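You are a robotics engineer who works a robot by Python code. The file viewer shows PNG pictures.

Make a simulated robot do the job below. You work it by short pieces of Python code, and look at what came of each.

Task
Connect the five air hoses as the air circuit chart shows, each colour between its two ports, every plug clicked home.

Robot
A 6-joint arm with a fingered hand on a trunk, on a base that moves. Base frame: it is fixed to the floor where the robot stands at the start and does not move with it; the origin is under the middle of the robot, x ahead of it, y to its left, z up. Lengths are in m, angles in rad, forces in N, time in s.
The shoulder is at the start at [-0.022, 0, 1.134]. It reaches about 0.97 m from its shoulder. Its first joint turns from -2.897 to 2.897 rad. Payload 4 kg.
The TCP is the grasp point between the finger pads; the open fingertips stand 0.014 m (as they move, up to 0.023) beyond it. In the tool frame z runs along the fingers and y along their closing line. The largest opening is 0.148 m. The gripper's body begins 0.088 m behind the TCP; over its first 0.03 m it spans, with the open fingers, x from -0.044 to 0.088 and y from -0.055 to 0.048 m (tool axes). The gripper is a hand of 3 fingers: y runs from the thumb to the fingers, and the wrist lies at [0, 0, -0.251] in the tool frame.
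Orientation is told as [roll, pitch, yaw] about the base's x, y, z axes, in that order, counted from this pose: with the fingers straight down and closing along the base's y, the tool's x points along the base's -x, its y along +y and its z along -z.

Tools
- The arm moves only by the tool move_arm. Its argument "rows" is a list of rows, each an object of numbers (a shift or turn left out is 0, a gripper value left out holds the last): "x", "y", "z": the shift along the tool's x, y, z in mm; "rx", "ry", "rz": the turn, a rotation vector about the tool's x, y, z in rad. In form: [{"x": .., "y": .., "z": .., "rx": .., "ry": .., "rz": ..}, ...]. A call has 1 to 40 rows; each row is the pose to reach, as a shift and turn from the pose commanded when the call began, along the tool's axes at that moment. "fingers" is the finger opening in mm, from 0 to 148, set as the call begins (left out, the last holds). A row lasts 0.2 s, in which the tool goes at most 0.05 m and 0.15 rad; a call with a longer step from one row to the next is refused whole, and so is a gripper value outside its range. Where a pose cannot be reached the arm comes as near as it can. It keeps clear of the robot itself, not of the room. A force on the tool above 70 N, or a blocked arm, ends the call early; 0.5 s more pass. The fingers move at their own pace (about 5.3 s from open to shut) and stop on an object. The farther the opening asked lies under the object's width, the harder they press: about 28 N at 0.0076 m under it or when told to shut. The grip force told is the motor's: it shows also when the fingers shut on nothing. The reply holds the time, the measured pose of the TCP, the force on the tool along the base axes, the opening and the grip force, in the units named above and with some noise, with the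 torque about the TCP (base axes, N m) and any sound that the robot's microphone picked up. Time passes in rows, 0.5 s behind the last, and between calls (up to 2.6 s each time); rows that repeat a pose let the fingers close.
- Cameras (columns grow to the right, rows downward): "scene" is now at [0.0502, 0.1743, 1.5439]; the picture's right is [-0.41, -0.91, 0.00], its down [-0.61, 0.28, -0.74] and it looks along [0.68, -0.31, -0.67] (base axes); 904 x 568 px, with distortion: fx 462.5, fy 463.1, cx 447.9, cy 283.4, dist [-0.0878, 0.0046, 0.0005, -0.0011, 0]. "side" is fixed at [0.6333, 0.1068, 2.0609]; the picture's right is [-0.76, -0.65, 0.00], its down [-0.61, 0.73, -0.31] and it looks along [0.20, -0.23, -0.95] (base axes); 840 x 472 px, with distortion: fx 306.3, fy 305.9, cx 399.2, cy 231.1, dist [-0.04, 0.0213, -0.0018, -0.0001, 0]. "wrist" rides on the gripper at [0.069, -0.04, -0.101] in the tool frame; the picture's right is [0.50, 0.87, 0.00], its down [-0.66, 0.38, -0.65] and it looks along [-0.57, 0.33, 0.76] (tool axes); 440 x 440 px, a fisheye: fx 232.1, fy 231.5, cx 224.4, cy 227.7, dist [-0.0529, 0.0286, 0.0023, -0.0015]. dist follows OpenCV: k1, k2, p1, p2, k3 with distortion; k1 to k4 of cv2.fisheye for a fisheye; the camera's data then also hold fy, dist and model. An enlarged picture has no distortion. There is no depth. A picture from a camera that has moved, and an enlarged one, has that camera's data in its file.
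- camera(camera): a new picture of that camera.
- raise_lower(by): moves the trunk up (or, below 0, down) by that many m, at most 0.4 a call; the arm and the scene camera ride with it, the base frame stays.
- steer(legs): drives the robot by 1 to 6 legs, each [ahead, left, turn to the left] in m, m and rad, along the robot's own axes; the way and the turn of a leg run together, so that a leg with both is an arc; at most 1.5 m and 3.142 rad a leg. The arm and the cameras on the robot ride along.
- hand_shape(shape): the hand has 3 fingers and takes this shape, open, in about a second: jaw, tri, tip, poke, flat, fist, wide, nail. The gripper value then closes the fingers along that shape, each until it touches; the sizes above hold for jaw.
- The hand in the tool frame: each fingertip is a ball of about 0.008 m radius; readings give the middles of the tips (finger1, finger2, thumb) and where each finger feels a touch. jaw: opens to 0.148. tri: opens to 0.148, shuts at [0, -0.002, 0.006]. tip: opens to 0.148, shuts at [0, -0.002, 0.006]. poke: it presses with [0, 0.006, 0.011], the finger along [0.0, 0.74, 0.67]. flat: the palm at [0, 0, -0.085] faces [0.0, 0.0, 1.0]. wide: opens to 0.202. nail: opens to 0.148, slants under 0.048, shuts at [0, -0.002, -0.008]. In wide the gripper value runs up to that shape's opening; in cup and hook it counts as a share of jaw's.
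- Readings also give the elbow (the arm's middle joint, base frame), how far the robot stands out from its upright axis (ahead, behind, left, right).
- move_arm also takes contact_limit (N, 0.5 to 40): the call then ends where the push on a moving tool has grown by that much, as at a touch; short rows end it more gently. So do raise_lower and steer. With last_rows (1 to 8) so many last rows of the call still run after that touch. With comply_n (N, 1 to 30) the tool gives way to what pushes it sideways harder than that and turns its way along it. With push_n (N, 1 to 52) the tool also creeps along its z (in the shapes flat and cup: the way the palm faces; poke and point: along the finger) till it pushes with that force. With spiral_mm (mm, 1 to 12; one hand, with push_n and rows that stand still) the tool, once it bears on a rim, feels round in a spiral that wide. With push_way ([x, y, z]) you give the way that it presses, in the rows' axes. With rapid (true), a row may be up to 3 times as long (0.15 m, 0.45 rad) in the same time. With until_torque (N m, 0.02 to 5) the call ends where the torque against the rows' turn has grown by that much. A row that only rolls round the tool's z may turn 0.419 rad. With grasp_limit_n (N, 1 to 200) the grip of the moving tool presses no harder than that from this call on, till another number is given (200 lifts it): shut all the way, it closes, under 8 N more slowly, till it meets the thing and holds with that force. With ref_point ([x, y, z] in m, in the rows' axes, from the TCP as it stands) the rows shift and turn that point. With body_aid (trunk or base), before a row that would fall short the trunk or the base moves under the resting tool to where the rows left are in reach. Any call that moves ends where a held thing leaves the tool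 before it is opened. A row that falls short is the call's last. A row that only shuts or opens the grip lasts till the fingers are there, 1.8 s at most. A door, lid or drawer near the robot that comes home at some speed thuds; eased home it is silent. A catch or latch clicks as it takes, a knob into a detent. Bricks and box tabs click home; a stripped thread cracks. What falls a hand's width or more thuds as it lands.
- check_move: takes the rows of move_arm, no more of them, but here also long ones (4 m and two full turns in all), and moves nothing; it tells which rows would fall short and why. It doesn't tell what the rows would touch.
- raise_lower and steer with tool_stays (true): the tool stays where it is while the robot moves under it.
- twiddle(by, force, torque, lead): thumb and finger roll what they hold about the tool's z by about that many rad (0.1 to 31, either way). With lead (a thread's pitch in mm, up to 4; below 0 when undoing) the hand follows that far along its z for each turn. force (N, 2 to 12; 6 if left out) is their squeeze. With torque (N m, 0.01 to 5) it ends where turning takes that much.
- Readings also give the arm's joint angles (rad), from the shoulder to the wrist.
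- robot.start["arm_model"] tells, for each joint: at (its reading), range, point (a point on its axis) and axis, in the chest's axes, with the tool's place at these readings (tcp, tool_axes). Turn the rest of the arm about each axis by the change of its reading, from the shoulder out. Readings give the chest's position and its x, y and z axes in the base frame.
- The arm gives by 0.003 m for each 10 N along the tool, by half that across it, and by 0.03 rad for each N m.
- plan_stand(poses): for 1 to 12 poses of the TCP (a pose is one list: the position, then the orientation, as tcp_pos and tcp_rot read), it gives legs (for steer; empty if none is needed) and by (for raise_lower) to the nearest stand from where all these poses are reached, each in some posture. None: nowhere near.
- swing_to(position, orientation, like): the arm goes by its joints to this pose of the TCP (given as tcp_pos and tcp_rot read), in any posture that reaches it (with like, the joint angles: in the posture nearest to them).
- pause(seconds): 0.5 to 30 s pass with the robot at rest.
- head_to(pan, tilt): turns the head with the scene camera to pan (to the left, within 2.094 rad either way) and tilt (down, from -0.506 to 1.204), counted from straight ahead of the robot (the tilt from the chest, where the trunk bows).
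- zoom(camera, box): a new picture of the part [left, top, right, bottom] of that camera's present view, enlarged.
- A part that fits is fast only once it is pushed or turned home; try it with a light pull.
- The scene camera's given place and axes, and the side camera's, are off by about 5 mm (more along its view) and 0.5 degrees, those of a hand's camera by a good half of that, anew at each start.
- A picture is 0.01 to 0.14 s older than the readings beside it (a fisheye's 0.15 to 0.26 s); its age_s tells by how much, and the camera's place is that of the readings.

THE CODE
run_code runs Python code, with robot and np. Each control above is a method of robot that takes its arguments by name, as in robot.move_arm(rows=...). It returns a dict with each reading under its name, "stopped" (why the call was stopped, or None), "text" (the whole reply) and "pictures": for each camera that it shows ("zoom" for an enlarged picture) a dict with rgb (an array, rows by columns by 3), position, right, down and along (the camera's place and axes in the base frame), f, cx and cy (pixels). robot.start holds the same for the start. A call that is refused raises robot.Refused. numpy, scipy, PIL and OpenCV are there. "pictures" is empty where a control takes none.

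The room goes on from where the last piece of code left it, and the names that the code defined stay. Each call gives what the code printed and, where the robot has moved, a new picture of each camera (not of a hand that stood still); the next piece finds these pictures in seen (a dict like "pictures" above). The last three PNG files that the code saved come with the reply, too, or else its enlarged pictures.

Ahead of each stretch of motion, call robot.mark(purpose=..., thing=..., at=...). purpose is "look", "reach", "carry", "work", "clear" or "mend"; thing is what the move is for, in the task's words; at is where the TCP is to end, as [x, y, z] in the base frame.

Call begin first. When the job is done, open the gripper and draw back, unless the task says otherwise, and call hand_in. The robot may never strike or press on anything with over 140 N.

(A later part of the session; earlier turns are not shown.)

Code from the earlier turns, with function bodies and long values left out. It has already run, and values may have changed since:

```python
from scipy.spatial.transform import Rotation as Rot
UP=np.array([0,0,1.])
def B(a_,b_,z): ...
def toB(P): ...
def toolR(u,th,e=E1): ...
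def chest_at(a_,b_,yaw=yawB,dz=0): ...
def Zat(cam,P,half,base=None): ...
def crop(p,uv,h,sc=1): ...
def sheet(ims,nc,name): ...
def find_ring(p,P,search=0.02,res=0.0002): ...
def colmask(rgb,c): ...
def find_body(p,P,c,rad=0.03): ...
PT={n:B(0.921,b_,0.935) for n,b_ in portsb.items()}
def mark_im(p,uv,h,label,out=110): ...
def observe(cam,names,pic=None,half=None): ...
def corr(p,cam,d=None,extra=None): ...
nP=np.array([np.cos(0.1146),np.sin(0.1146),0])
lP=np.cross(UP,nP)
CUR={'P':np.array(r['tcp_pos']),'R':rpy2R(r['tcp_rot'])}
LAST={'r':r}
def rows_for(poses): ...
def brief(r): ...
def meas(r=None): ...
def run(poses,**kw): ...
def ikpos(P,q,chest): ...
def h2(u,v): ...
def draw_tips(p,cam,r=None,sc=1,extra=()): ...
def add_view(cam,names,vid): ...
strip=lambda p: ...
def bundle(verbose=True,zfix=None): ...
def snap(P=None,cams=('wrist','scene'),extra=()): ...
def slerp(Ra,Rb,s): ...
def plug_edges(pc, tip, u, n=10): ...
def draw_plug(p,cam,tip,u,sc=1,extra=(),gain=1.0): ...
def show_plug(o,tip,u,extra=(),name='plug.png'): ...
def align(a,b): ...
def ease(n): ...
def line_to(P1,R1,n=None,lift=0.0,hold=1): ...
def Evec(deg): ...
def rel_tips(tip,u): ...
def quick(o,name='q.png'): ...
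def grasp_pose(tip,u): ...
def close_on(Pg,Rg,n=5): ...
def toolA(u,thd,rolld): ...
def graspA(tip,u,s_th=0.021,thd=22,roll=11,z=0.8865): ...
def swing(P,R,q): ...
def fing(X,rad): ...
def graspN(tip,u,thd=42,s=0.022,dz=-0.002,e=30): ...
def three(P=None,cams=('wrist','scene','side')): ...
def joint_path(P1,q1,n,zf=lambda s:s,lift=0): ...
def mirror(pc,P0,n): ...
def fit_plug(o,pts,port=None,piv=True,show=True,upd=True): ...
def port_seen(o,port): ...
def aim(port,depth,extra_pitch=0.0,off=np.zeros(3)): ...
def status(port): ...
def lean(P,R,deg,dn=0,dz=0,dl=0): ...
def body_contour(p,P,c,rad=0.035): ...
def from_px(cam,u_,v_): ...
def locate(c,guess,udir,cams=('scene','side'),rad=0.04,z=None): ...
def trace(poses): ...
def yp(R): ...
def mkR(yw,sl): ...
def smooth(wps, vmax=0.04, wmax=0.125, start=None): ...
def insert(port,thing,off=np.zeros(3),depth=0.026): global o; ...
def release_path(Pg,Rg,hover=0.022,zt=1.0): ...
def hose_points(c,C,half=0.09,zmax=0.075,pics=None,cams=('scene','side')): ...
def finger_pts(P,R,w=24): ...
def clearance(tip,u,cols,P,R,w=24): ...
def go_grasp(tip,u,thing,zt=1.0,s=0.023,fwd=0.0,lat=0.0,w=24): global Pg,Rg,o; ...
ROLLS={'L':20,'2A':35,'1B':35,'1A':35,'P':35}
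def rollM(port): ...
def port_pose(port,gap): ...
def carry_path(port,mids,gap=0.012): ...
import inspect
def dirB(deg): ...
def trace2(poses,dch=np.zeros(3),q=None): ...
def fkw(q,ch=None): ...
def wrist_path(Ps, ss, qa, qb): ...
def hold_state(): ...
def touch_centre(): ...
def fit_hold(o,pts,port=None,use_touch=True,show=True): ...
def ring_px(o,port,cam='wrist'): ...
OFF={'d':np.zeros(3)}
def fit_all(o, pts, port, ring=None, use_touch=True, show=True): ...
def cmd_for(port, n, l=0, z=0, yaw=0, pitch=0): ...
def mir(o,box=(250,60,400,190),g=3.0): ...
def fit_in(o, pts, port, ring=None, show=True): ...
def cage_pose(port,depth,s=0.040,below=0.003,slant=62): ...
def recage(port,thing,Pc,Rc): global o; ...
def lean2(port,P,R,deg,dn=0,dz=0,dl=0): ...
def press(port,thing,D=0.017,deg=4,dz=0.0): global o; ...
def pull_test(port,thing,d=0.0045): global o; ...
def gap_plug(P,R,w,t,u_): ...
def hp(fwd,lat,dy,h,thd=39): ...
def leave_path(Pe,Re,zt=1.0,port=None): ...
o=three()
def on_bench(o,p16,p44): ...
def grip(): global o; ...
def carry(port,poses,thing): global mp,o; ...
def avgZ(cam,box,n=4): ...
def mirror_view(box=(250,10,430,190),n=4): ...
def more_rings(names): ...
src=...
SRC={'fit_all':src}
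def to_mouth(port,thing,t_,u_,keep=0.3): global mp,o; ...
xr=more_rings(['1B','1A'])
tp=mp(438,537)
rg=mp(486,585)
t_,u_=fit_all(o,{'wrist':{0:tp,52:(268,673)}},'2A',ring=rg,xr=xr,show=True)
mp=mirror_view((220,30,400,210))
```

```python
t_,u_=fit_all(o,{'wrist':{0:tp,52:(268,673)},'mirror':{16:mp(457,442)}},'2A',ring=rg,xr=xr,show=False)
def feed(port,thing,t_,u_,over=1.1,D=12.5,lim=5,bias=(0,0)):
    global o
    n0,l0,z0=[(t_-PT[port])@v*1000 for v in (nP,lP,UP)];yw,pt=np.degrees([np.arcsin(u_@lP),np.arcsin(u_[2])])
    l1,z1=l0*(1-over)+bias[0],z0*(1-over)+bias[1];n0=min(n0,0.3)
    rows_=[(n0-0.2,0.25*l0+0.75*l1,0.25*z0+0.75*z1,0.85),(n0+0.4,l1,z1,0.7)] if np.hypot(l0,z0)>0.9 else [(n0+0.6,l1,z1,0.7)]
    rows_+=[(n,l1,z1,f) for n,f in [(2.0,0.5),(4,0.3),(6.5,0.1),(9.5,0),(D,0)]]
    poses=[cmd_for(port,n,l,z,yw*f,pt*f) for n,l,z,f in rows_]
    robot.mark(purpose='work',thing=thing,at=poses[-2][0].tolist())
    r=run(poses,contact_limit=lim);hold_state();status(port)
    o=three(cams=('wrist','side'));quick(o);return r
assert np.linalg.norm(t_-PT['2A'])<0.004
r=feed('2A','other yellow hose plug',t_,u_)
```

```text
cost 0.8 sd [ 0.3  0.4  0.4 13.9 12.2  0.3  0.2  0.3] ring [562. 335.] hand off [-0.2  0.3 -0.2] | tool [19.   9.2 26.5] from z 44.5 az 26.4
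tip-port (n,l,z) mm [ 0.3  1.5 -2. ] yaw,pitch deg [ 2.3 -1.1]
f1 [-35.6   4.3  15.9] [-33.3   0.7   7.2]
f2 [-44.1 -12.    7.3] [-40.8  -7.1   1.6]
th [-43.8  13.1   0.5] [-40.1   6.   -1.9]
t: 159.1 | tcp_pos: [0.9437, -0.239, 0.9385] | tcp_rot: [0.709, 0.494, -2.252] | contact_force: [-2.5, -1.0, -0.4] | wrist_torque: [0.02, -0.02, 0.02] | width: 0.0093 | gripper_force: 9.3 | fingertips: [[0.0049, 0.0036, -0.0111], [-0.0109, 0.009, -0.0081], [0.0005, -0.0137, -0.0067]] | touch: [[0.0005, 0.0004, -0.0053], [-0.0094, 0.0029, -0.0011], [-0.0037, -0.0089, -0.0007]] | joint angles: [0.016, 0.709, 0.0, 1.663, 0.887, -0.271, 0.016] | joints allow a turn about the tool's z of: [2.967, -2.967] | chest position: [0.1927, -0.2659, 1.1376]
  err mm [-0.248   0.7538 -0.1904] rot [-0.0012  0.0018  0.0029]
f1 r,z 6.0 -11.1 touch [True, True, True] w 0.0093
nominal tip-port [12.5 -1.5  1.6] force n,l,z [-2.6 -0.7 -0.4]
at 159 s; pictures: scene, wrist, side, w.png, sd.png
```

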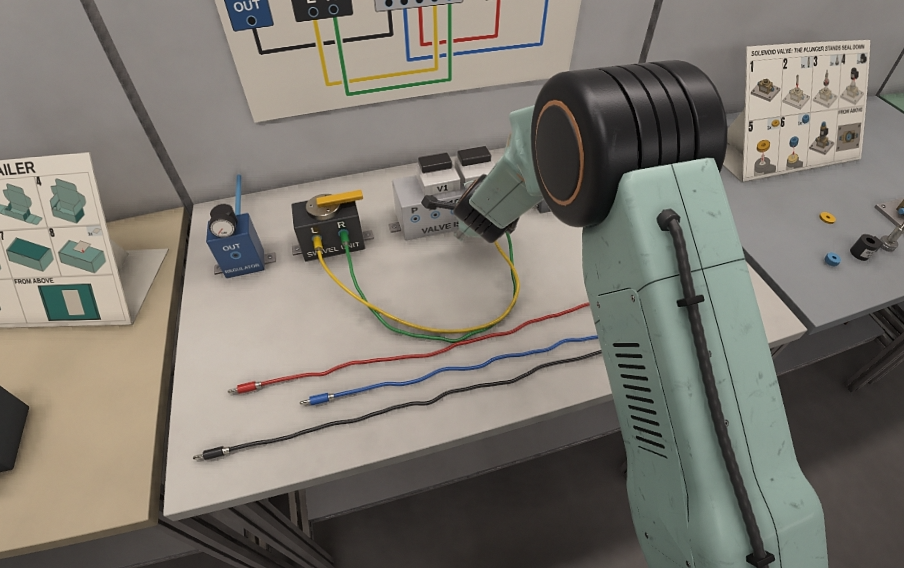

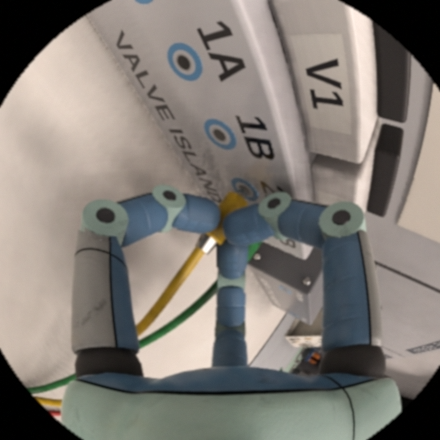

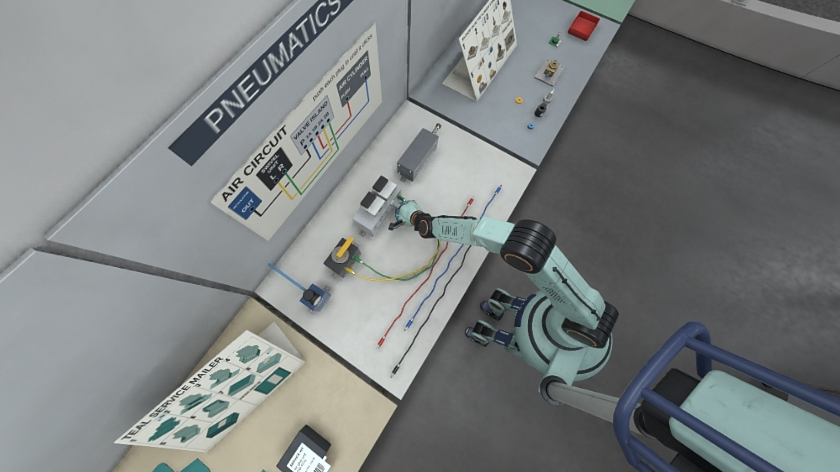

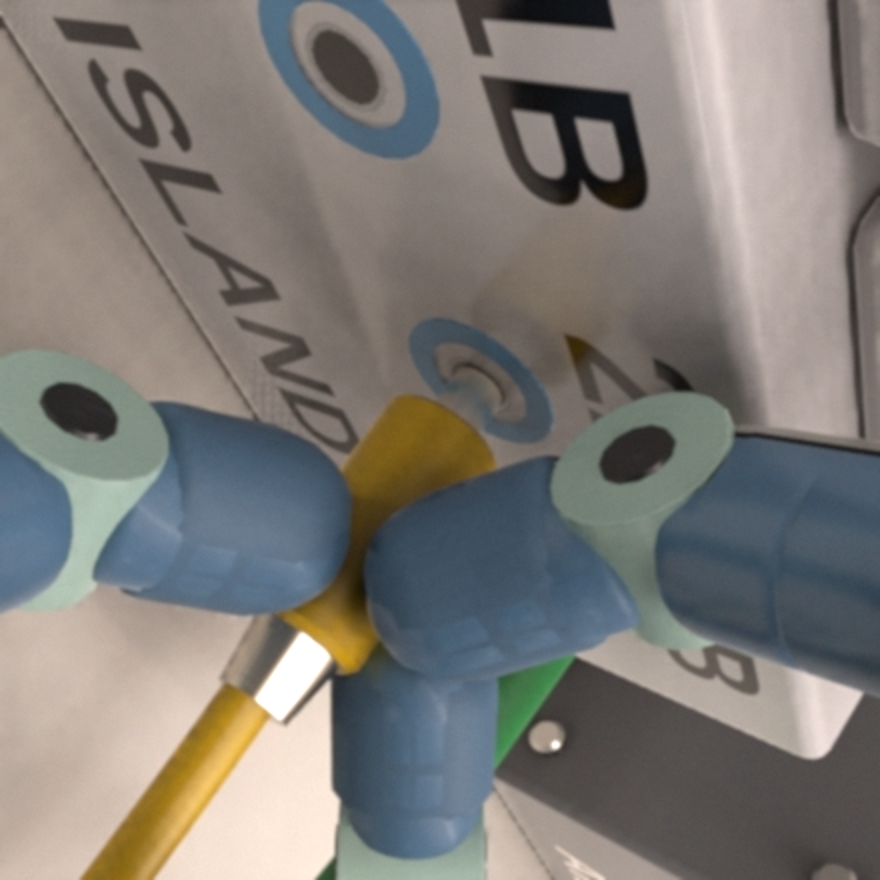

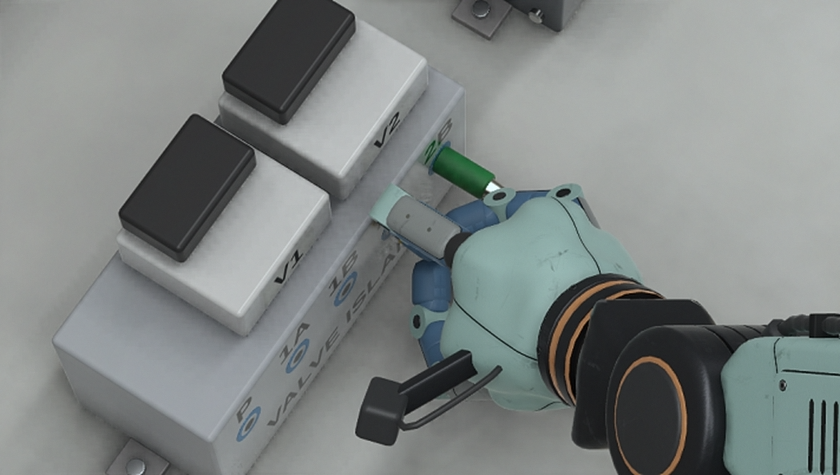

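```python
src=inspect.getsource(fit_in).replace("ring=None,show=True)","ring=None,show=True,xr=())").replace("        if rg is not None: out+=er(w,PT[port],rg,0.0002)\n","        if rg is not None: out+=er(w,PT[port],rg,0.0002)\n        for pc,X,uv in xr: out+=er(pc,X-d,uv,0.0004)\n")
exec(src);SRC['fit_in']=src
xr=more_rings(['1B','1A'])
t_,u_=fit_in(o,{'wrist':{16:(442,440),52:(252,703)}},'2A',ring=(480,382),xr=xr)
ROLLS['2A']=33
f=np.array(LAST['r']['contact_force']);OFF['dP']=OFF['dP']+f*0.0002;print(OFF['dP'])
Pc,Rc=cage_pose('2A',OFF['depth'],s=0.039,below=0.004);print(toB(Pc-CUR['P'])*1000)
tg=PT['2B']+0.016*nP
def gap_hose(P,R,w,port):
    pts=np.concatenate(list(finger_pts(P,R,w).values()));H=PT[port]-np.outer(np.linspace(0.036,0.09,28),nP)
    return (np.linalg.norm(pts[:,None]-H[None],axis=2).min()-0.0115)*1000
for s in (0,0.3,0.6,1):
    P,R=CUR['P']+s*(Pc-CUR['P'])-OFF['dP'],slerp(CUR['R'],Rc,s);w=min(20,10+s*30);print(s,round(gap_plug(P,R,w,tg,nP),1),round(gap_hose(P,R,w,'2B'),1))
P,R=lean2('2A',Pc-OFF['dP'],Rc,4,0.01);print(round(gap_plug(P,R,10,tg,nP),1),round(gap_hose(P,R,10,'2B'),1))
```

```text
cost 3.9 depth mm 7.7 yaw,pitch [ 0.4 -2.8] hand off [ 0.8  0.9 -0.6] from z 42.0 az 24.4
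f1 [-32.6   3.2  15. ] [-31.9   1.7   7.2]
f2 [-38.5 -11.2   8.3] [-34.1  -7.2   1. ]
th [-36.8  12.7  -0.2] [-33.6   5.2  -3.3]
[-0.0008 -0.0019  0.0007]
[-2.0505 -0.1464 -3.8843]
0 3.9 3.9
0.3 1.5 -0.0
0.6 0.9 -0.4
1 0.7 0.0
-1.2 1.8
at 159 s; pictures: plug.png
```

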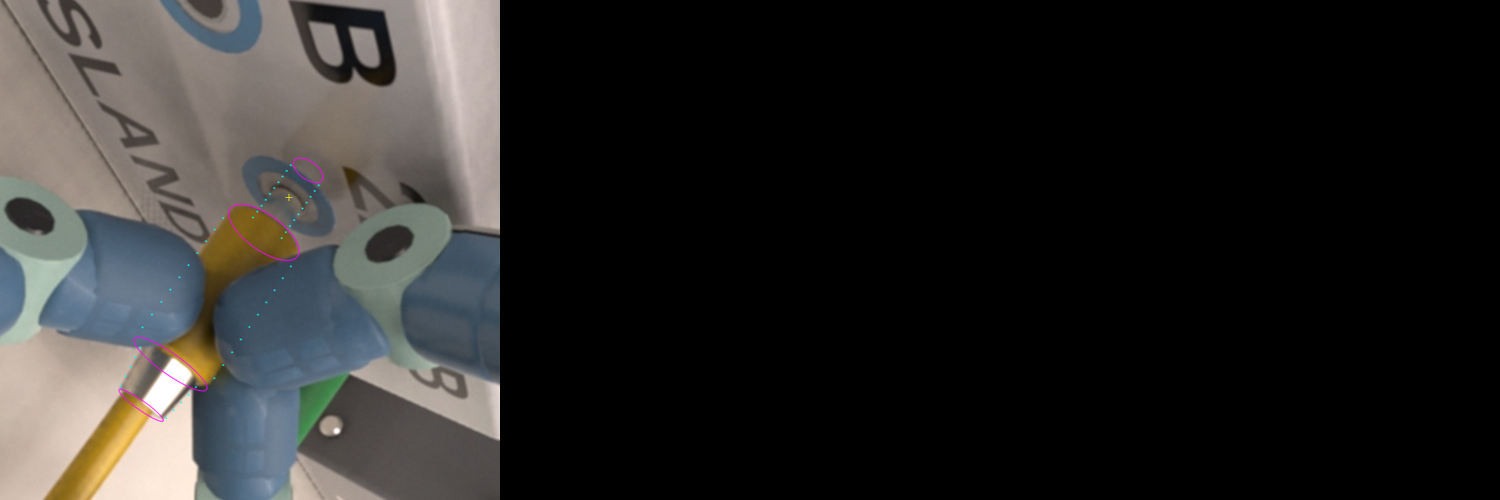

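```python
ROLLS['2A']=39
Pc,Rc=cage_pose('2A',OFF['depth'],s=0.040,below=0.004)
def recage(port,thing,Pc,Rc):
    global o
    P0,R_0=CUR['P'],CUR['R'];ang=np.linalg.norm(Rot.from_matrix(R_0.T@Rc).as_rotvec())
    ss_=(0.03,0.2,0.5,0.82,1.0) if ang<0.4 else (0.04,0.18,0.4,0.62,0.84,1.0)
    poses=[(P0+s**1.3*(Pc-P0),slerp(R_0,Rc,s)) for s in ss_];assert trace(poses)
    robot.mark(purpose='work',thing=thing,at=Pc.tolist())
    r=run(poses,fingers=19);assert not r['stopped']
    r=run([(Pc,Rc)]*4,fingers=0,grasp_limit_n=8)
    rel_tips(PT[port]+OFF['depth']*nP-OFF['d'],nP);status(port)
    o=three(cams=('wrist','side'));quick(o)
recage('2A','other yellow hose plug',Pc,Rc)
```

```text
rows 6 ok True q end [-0.02  0.81  0.    1.8   0.46 -0.82  0.11] max dq [0.01 0.03 0.   0.04 0.11 0.12 0.06] q5 -0.82 -0.29 step 0.001 0.113
t: 160.9 | tcp_pos: [0.9406, -0.238, 0.9339] | tcp_rot: [1.184, 0.29, -1.894] | contact_force: [0.3, 0.9, 0.0] | wrist_torque: [0.03, -0.02, 0.01] | width: 0.0196 | gripper_force: 0.1 | fingertips: [[0.0154, 0.0087, -0.0082], [-0.0142, 0.0083, -0.0077], [0.0008, -0.0178, -0.0075]] | joint angles: [-0.024, 0.808, 0.0, 1.803, 0.456, -0.824, 0.119] | joints allow a turn about the tool's z of: [2.793, -3.142] | chest position: [0.193, -0.2659, 1.1376]
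  err mm [-0.1571  2.1985 -0.8638] rot [ 0.0042 -0.003   0.0016]
t: 162.4 | tcp_pos: [0.9406, -0.2391, 0.9344] | tcp_rot: [1.185, 0.289, -1.894] | contact_force: [0.0, 2.2, 2.5] | mean force: [-0.18, 0.95, 1.16] | wrist_torque: [0.01, -0.02, 0.01] | width: 0.0114 | gripper_force: 7.4 | fingertips: [[0.0097, 0.006, -0.009], [-0.013, 0.008, -0.0079], [-0.0003, -0.0136, -0.0079]] | touch: [[0.0046, 0.0039, -0.0011], [-0.0105, 0.0025, -0.0083], [-0.0024, -0.0084, -0.0093]] | joint angles: [-0.024, 0.808, 0.0, 1.801, 0.454, -0.824, 0.12] | joints allow a turn about the tool's z of: [2.793, -3.142] | chest position: [0.1929, -0.2657, 1.1376]
  err mm [-0.2877  1.1063 -0.3638] rot [ 0.0029 -0.0036  0.0013]
f1 [-33.9   9.3  11.6] [-29.5   3.4   5.5]
f2 [-41.7 -11.5   6.5] [-42.3  -7.    2.5]
th [-41.5   8.1  -9. ] [-42.4   4.7  -4.5]
nominal tip-port [4.  3.6 2.4] force n,l,z [-0.1  1.   1.2]
at 162 s; pictures: scene, wrist, side, w.png, sd.png
```

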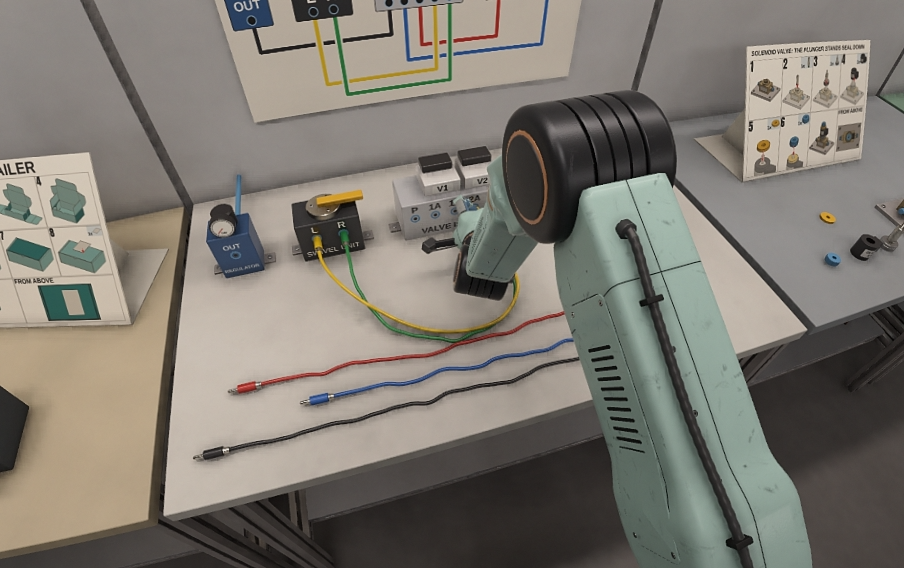

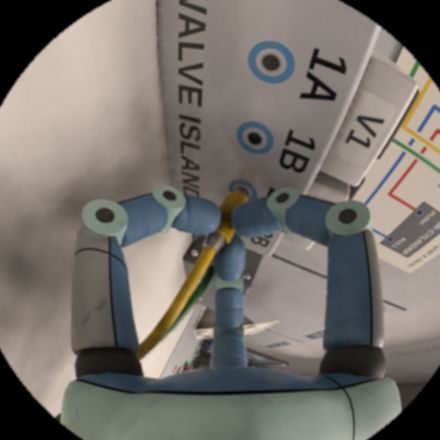

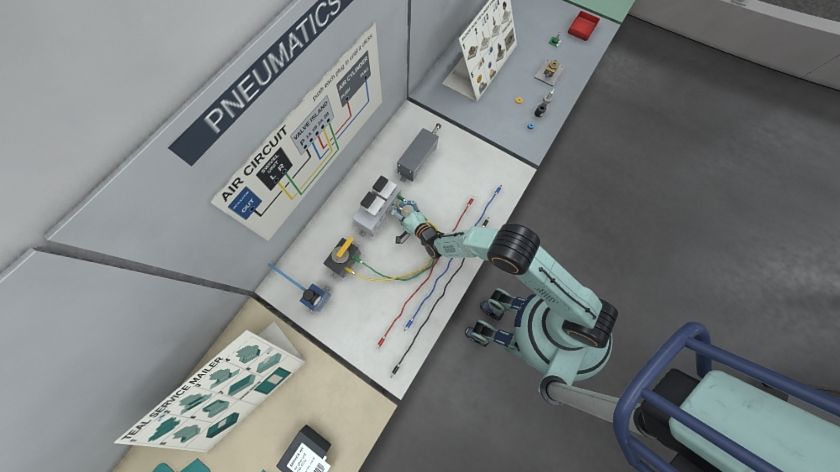

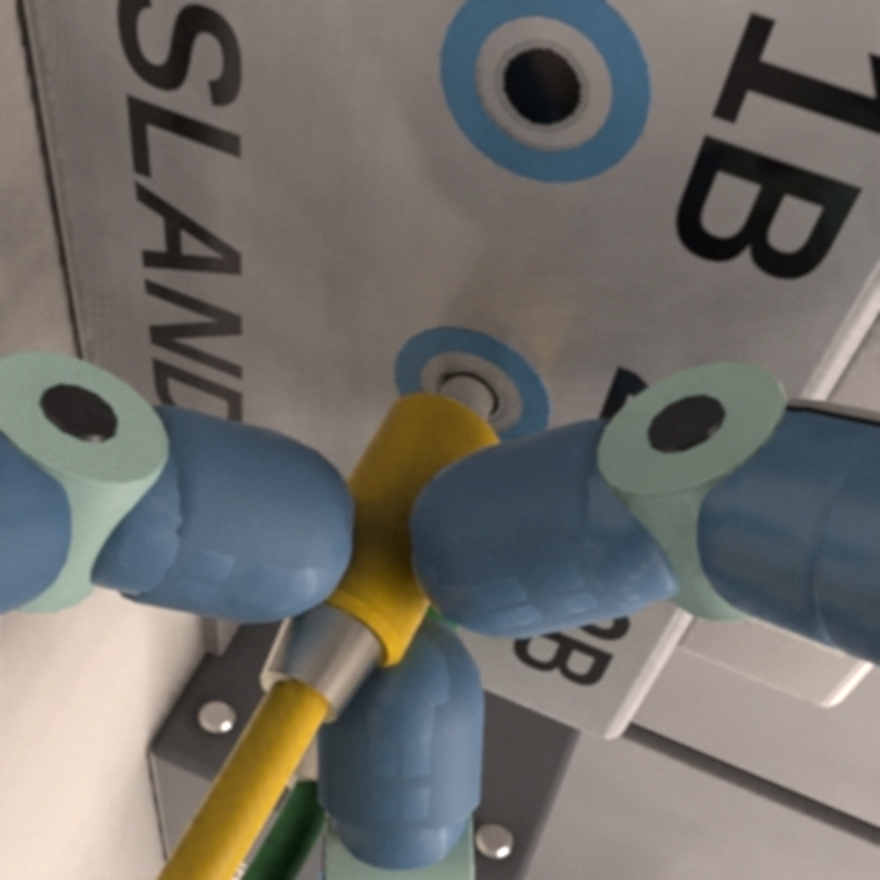

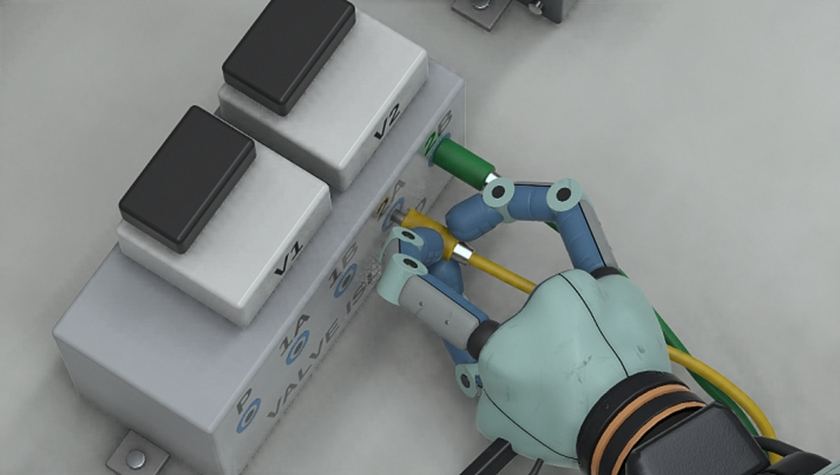

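```python
ok=press('2A','other yellow hose plug',D=0.018);print(ok)
if ok: pull_test('2A','other yellow hose plug')
```

```text
t: 164.2 | tcp_pos: [0.9489, -0.2362, 0.9356] | tcp_rot: [1.225, 0.309, -1.841] | contact_force: [-18.9, -0.7, 5.7] | wrist_torque: [-0.02, 0.23, -0.18] | width: 0.0114 | gripper_force: 28.1 | fingertips: [[0.0036, 0.0029, -0.0164], [-0.0144, 0.0067, -0.0089], [-0.0007, -0.013, -0.0086]] | touch: [[-0.0019, 0.0001, -0.0108], [-0.011, 0.0011, -0.0045], [-0.0048, -0.0077, -0.0019]] | joint angles: [-0.009, 0.836, 0.0, 1.777, 0.368, -0.855, 0.175] | joints allow a turn about the tool's z of: [2.793, -3.142] | chest position: [0.1898, -0.267, 1.1384]
  err mm [-9.4907  2.769   0.4538] rot [ 0.0046  0.0081 -0.0013]
nominal tip-port [12.3  6.7  4.8] force n,l,z [-18.9   1.5   5.7]
f1 [-44.    8.8  10.5] [-41.5   3.6   4.5]
f2 [-42.8 -10.5   6. ] [-38.8  -6.4   0.6]
th [-41.7   9.3  -7.6] [-36.    1.8  -6.3]
False
at 164 s; pictures: scene, wrist, side, w.png, sd.png
```

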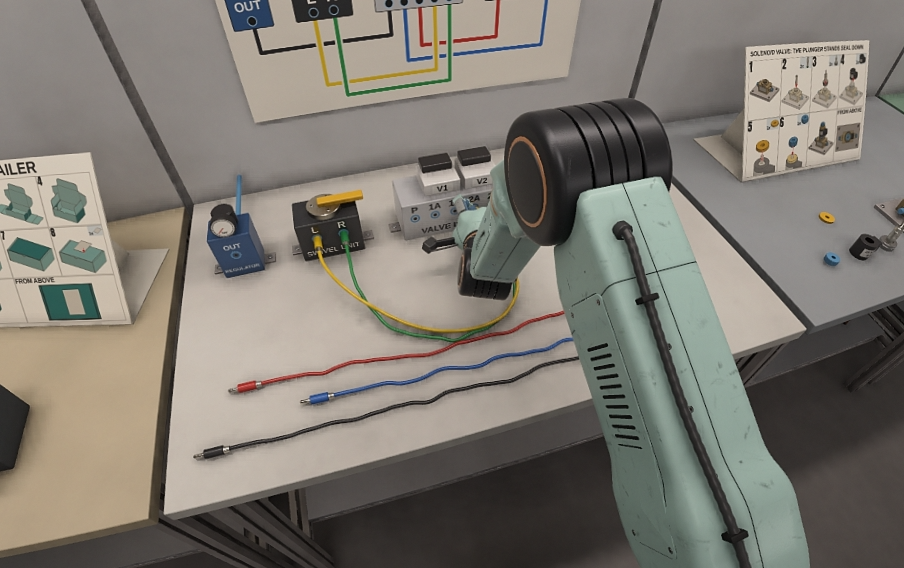

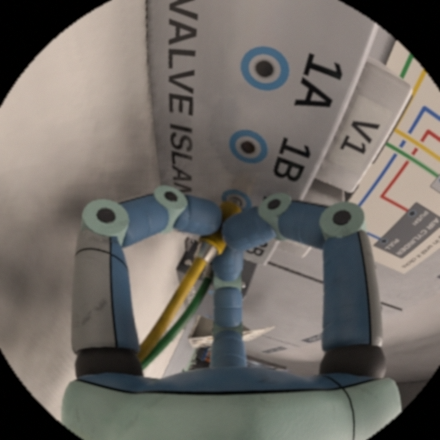

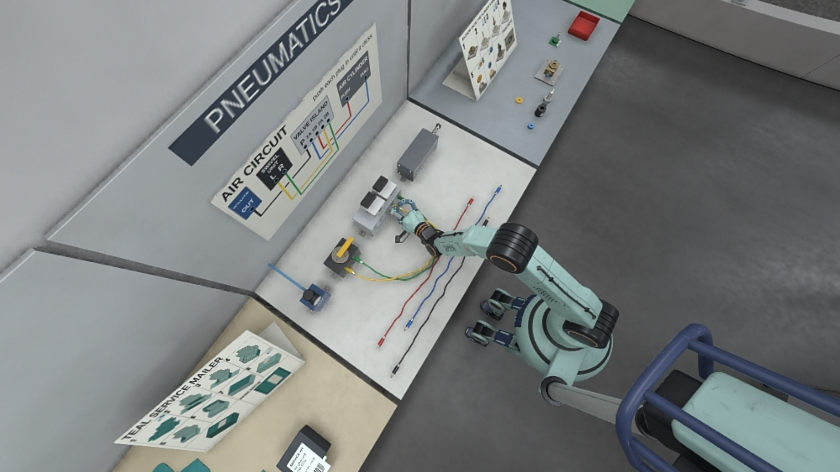

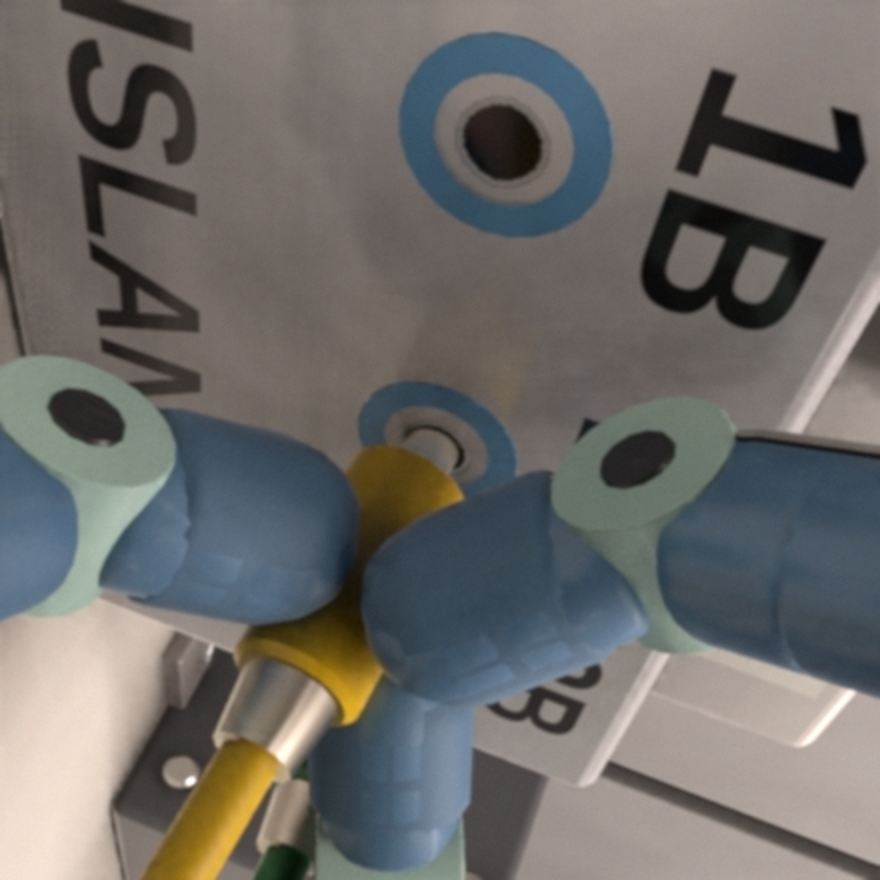

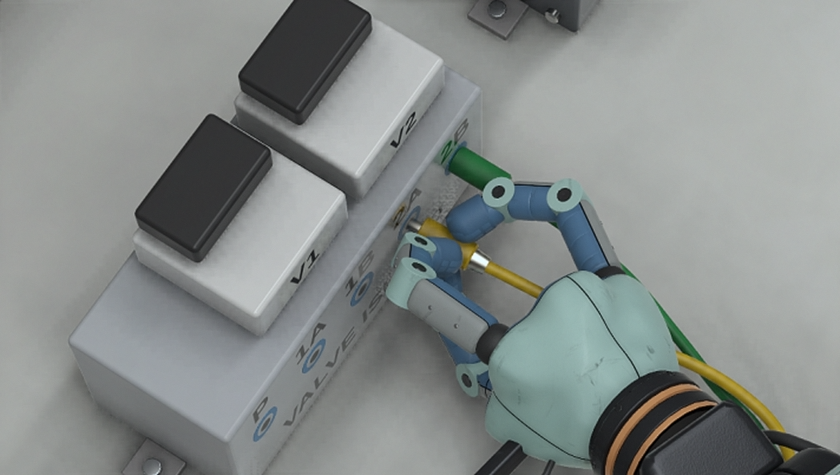

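```python
P0,R_0=CUR['P'],CUR['R']
poses=[(P0+(a*nP+b*lP+c*UP)/1000,R_0) for a,b,c in [(0,0.3,1.4),(1,0.5,2.2),(3,0.5,2.4),(5,0.5,2.4)]]
robot.mark(purpose='work',thing='other yellow hose plug',at=(meas()[0]+0.008*nP).tolist())
r=run(poses);status('2A');rel_tips(PT['2A']+0.016*nP-OFF['d'],nP)
o=three(cams=('wrist','side'));quick(o)
```

```text
t: 165.3 | tcp_pos: [0.9531, -0.2341, 0.9353] | tcp_rot: [1.222, 0.306, -1.844] | contact_force: [-22.0, 0.2, 2.8] | wrist_torque: [-0.04, 0.35, -0.28] | width: 0.0106 | gripper_force: 28.4 | fingertips: [[0.0029, 0.0014, -0.0193], [-0.0142, 0.0069, -0.0075], [0.0001, -0.0139, -0.0078]] | touch: [[-0.0036, -0.0012, -0.0133], [-0.0109, 0.0018, -0.0032], [-0.0041, -0.0097, -0.0018]] | joint angles: [-0.01, 0.838, 0.0, 1.759, 0.377, -0.838, 0.166] | joints allow a turn about the tool's z of: [2.793, -3.142] | chest position: [0.1895, -0.267, 1.1383]
  err mm [-10.0733   3.8775  -2.2462] rot [ 0.0024  0.0116 -0.0034]
nominal tip-port [16.7  8.2  4.4] force n,l,z [-21.8   2.7   2.8]
f1 [-42.7  11.2   9.6] [-40.2   4.9   3.4]
f2 [-37.   -9.1   5.5] [-33.   -5.3   0.6]
th [-36.5  11.7  -8.7] [-31.7   4.8  -8.2]
at 165 s; pictures: scene, wrist, side, w.png, sd.png
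```

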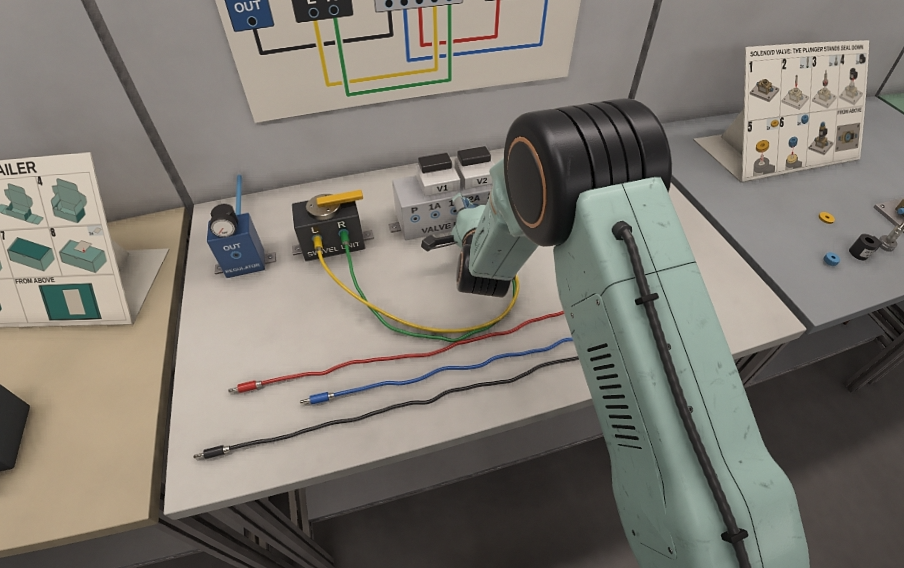

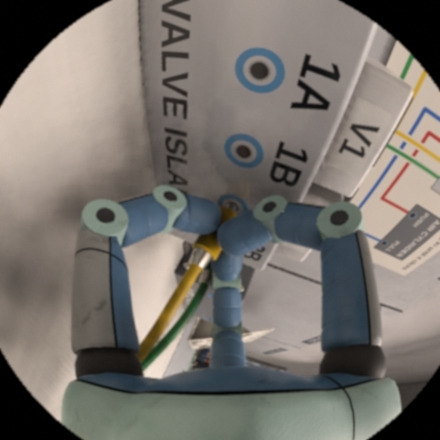

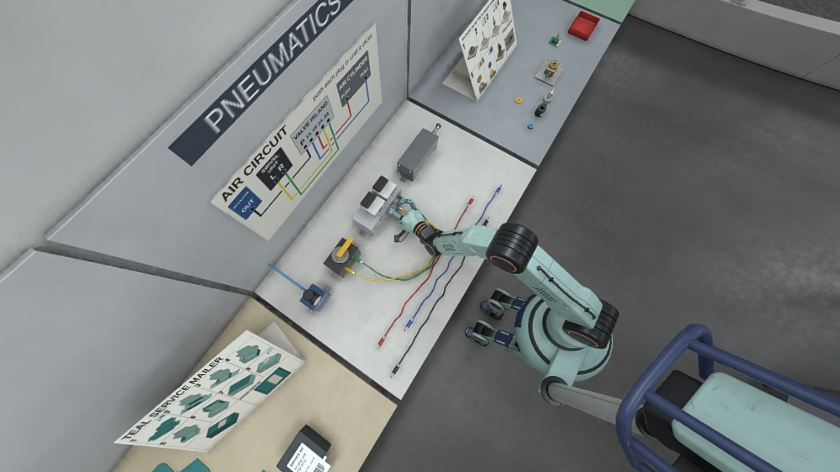

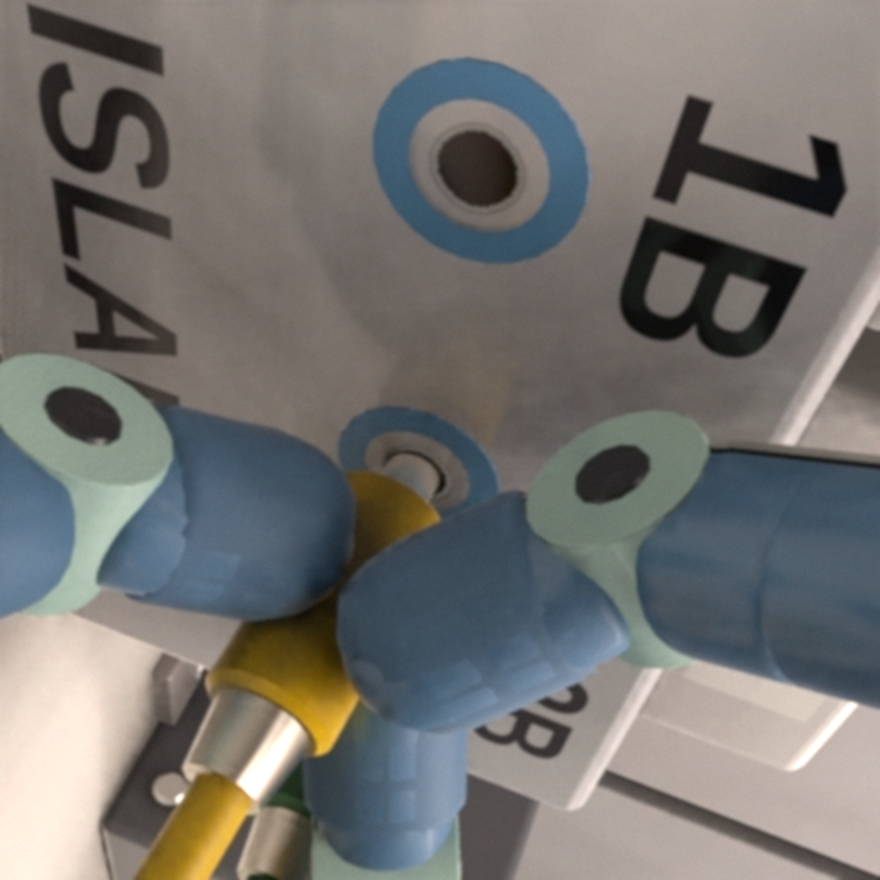

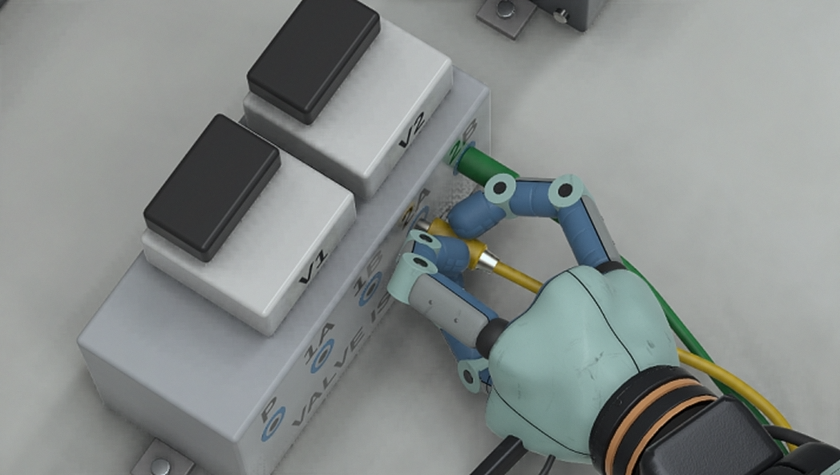

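```python
up=rollM('2A')@UP;Pn=Pc-0.0105*nP+0.0016*up;Rn=Rc
P0,R_0=CUR['P'],CUR['R']
poses=[(P0+s*(Pn-P0),slerp(R_0,Rn,s)) for s in (0.18,0.3,0.36,0.55,0.8,1.0)];assert trace(poses);print(toB(Pn-P0))
robot.mark(purpose='mend',thing='other yellow hose plug',at=Pn.tolist())
r=run(poses,fingers=19)
o=three(cams=('wrist','side'));quick(o);rel_tips(PT['2A']+OFF['depth']*nP-OFF['d'],nP)
```

```text
rows 6 ok True q end [-0.03  0.8   0.    1.83  0.46 -0.84  0.12] max dq [0.01 0.01 0.   0.03 0.02 0.   0.01] q5 -0.84 -0.83 step 0.008 0.017
[-0.0333  0.0003 -0.0015]
t: 167.0 | tcp_pos: [0.9301, -0.2393, 0.9335] | tcp_rot: [1.183, 0.292, -1.897] | contact_force: [-0.7, 0.6, 0.2] | wrist_torque: [-0.03, 0.03, 0.0] | width: 0.0181 | gripper_force: 0.1 | fingertips: [[0.0112, 0.0062, -0.0129], [-0.0155, 0.0091, -0.0082], [0.0, -0.0178, -0.0074]] | joint angles: [-0.026, 0.794, 0.0, 1.841, 0.447, -0.846, 0.136] | joints allow a turn about the tool's z of: [2.793, -3.142] | chest position: [0.1931, -0.2652, 1.1367]
  err mm [-0.2417  1.1011 -2.5072] rot [ 0.0064 -0.0027 -0.0012]
f1 [-47.1  12.7  12.8] None
f2 [-53.2 -13.    6. ] None
th [-52.3  11.  -13.7] None
at 167 s; pictures: scene, wrist, side, w.png, sd.png
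```

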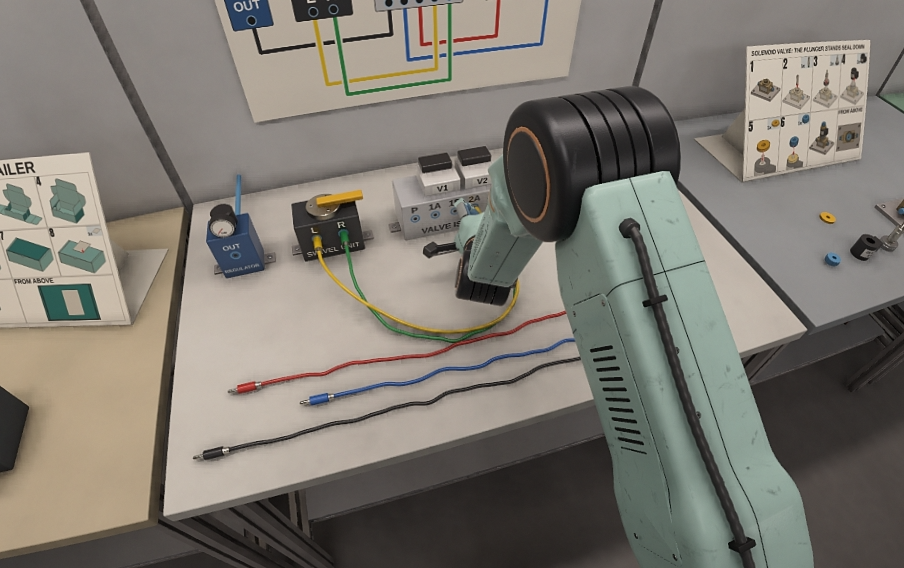

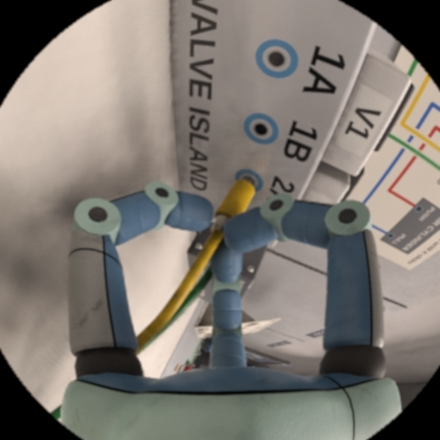

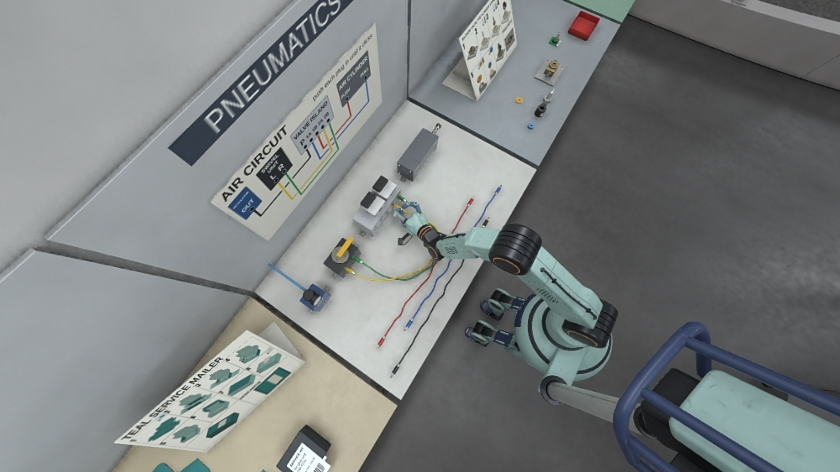

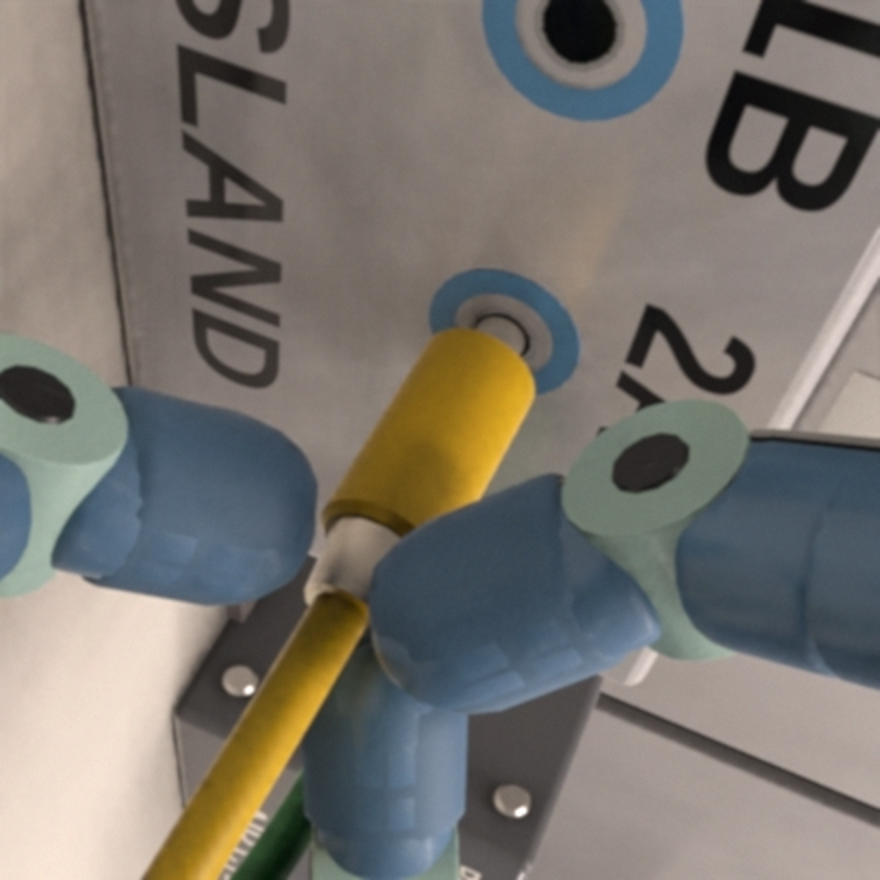

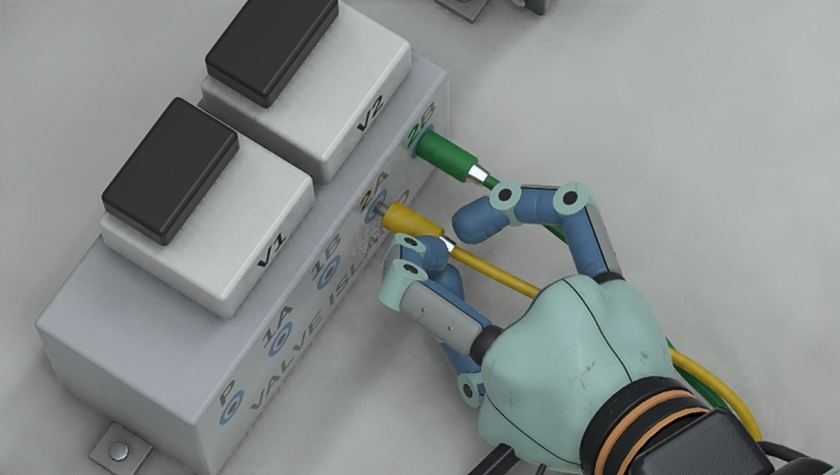

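```python
xr=more_rings(['1B','1A'])
t_,u_=fit_in(o,{'wrist':{16:(483,377),44:(376,543),52:(343,599)},'side':{52:(455,251)}},'2A',ring=(503,337),xr=xr)
def rolled(port,t,u_):
    Pm,Rm=meas();M=rollM(port);F=np.stack([u_,np.cross(M@UP,u_),M@UP],1);r=LAST['r']
    for nm,tp,c_ in zip(('f1','f2','th'),r['fingertips'],r.get('touch',[None]*3)):
        print(' rolled',nm,((Pm+OFF['d']+Rm@np.array(tp)-t)@F*1000).round(1),None if c_ is None else ((Pm+OFF['d']+Rm@np.array(c_)-t)@F*1000).round(1))
rolled('2A',t_,nP)
```

```text
cost 16.4 depth mm 9.2 yaw,pitch [-0.3  2.3] hand off [ 1.1  2.  -0.7] from z 29.5 az 32.7
f1 [-47.7  13.5  14.2] None
f2 [-54.  -12.2   7.6] None
th [-54.   11.8 -12. ] None
 rolled f1 [-48.2   3.   18.2] None
 rolled f2 [-54.3 -12.7  -3.2] None
 rolled th [-53.4  18.4  -3.4] None
at 167 s; pictures: plug.png
```

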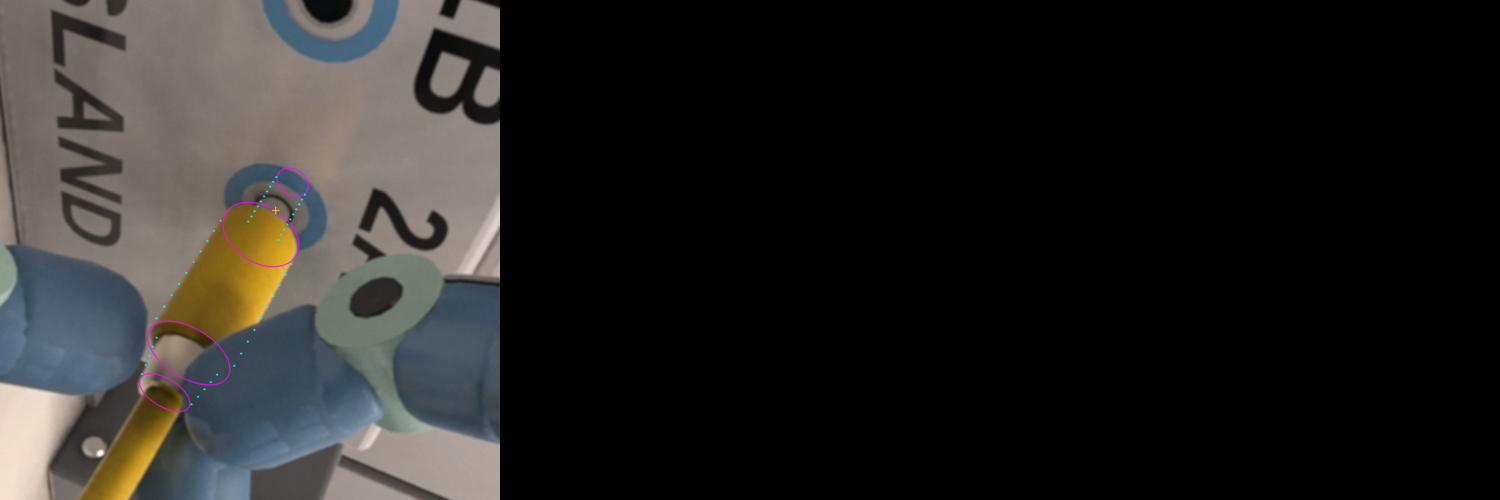

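```python
Pn2=Pn+0.001*nP+0.002*UP
r=run([(Pn2,Rn)]*5,fingers=0,grasp_limit_n=10);status('2A');rolled('2A',t_,nP)
o=three(cams=('wrist','side'));quick(o)
```

```text
t: 168.3 | tcp_pos: [0.9319, -0.2387, 0.9368] | tcp_rot: [1.183, 0.292, -1.895] | contact_force: [-1.2, 0.9, -0.4] | mean force: [-1.74, 0.66, -0.2] | wrist_torque: [0.0, 0.01, 0.0] | width: 0.007 | gripper_force: 4.8 | fingertips: [[0.0081, 0.0055, -0.0087], [-0.0111, 0.0069, -0.0077], [0.0005, -0.0112, -0.0087]] | touch: [[0.0016, 0.0029, -0.0018], [-0.0089, 0.0007, -0.0054], [-0.0002, -0.0064, -0.0012]] | joint angles: [-0.026, 0.789, 0.0, 1.84, 0.447, -0.84, 0.133] | joints allow a turn about the tool's z of: [2.793, -3.142] | chest position: [0.1929, -0.2651, 1.1367]
  err mm [ 0.6168  1.4876 -1.2072] rot [ 0.0064 -0.0027  0.0008]
nominal tip-port [ 9.9 -1.6  4.4] force n,l,z [-1.7  0.9 -0.2]
 rolled f1 [-44.1   0.3  16.4] [-41.2  -0.7   7. ]
 rolled f2 [-50.7 -10.4   1.8] [-49.2  -3.9  -0.3]
 rolled th [-51.   11.1   3.3] [-43.5   6.5   1.3]
at 168 s; pictures: scene, wrist, side, w.png, sd.png
```

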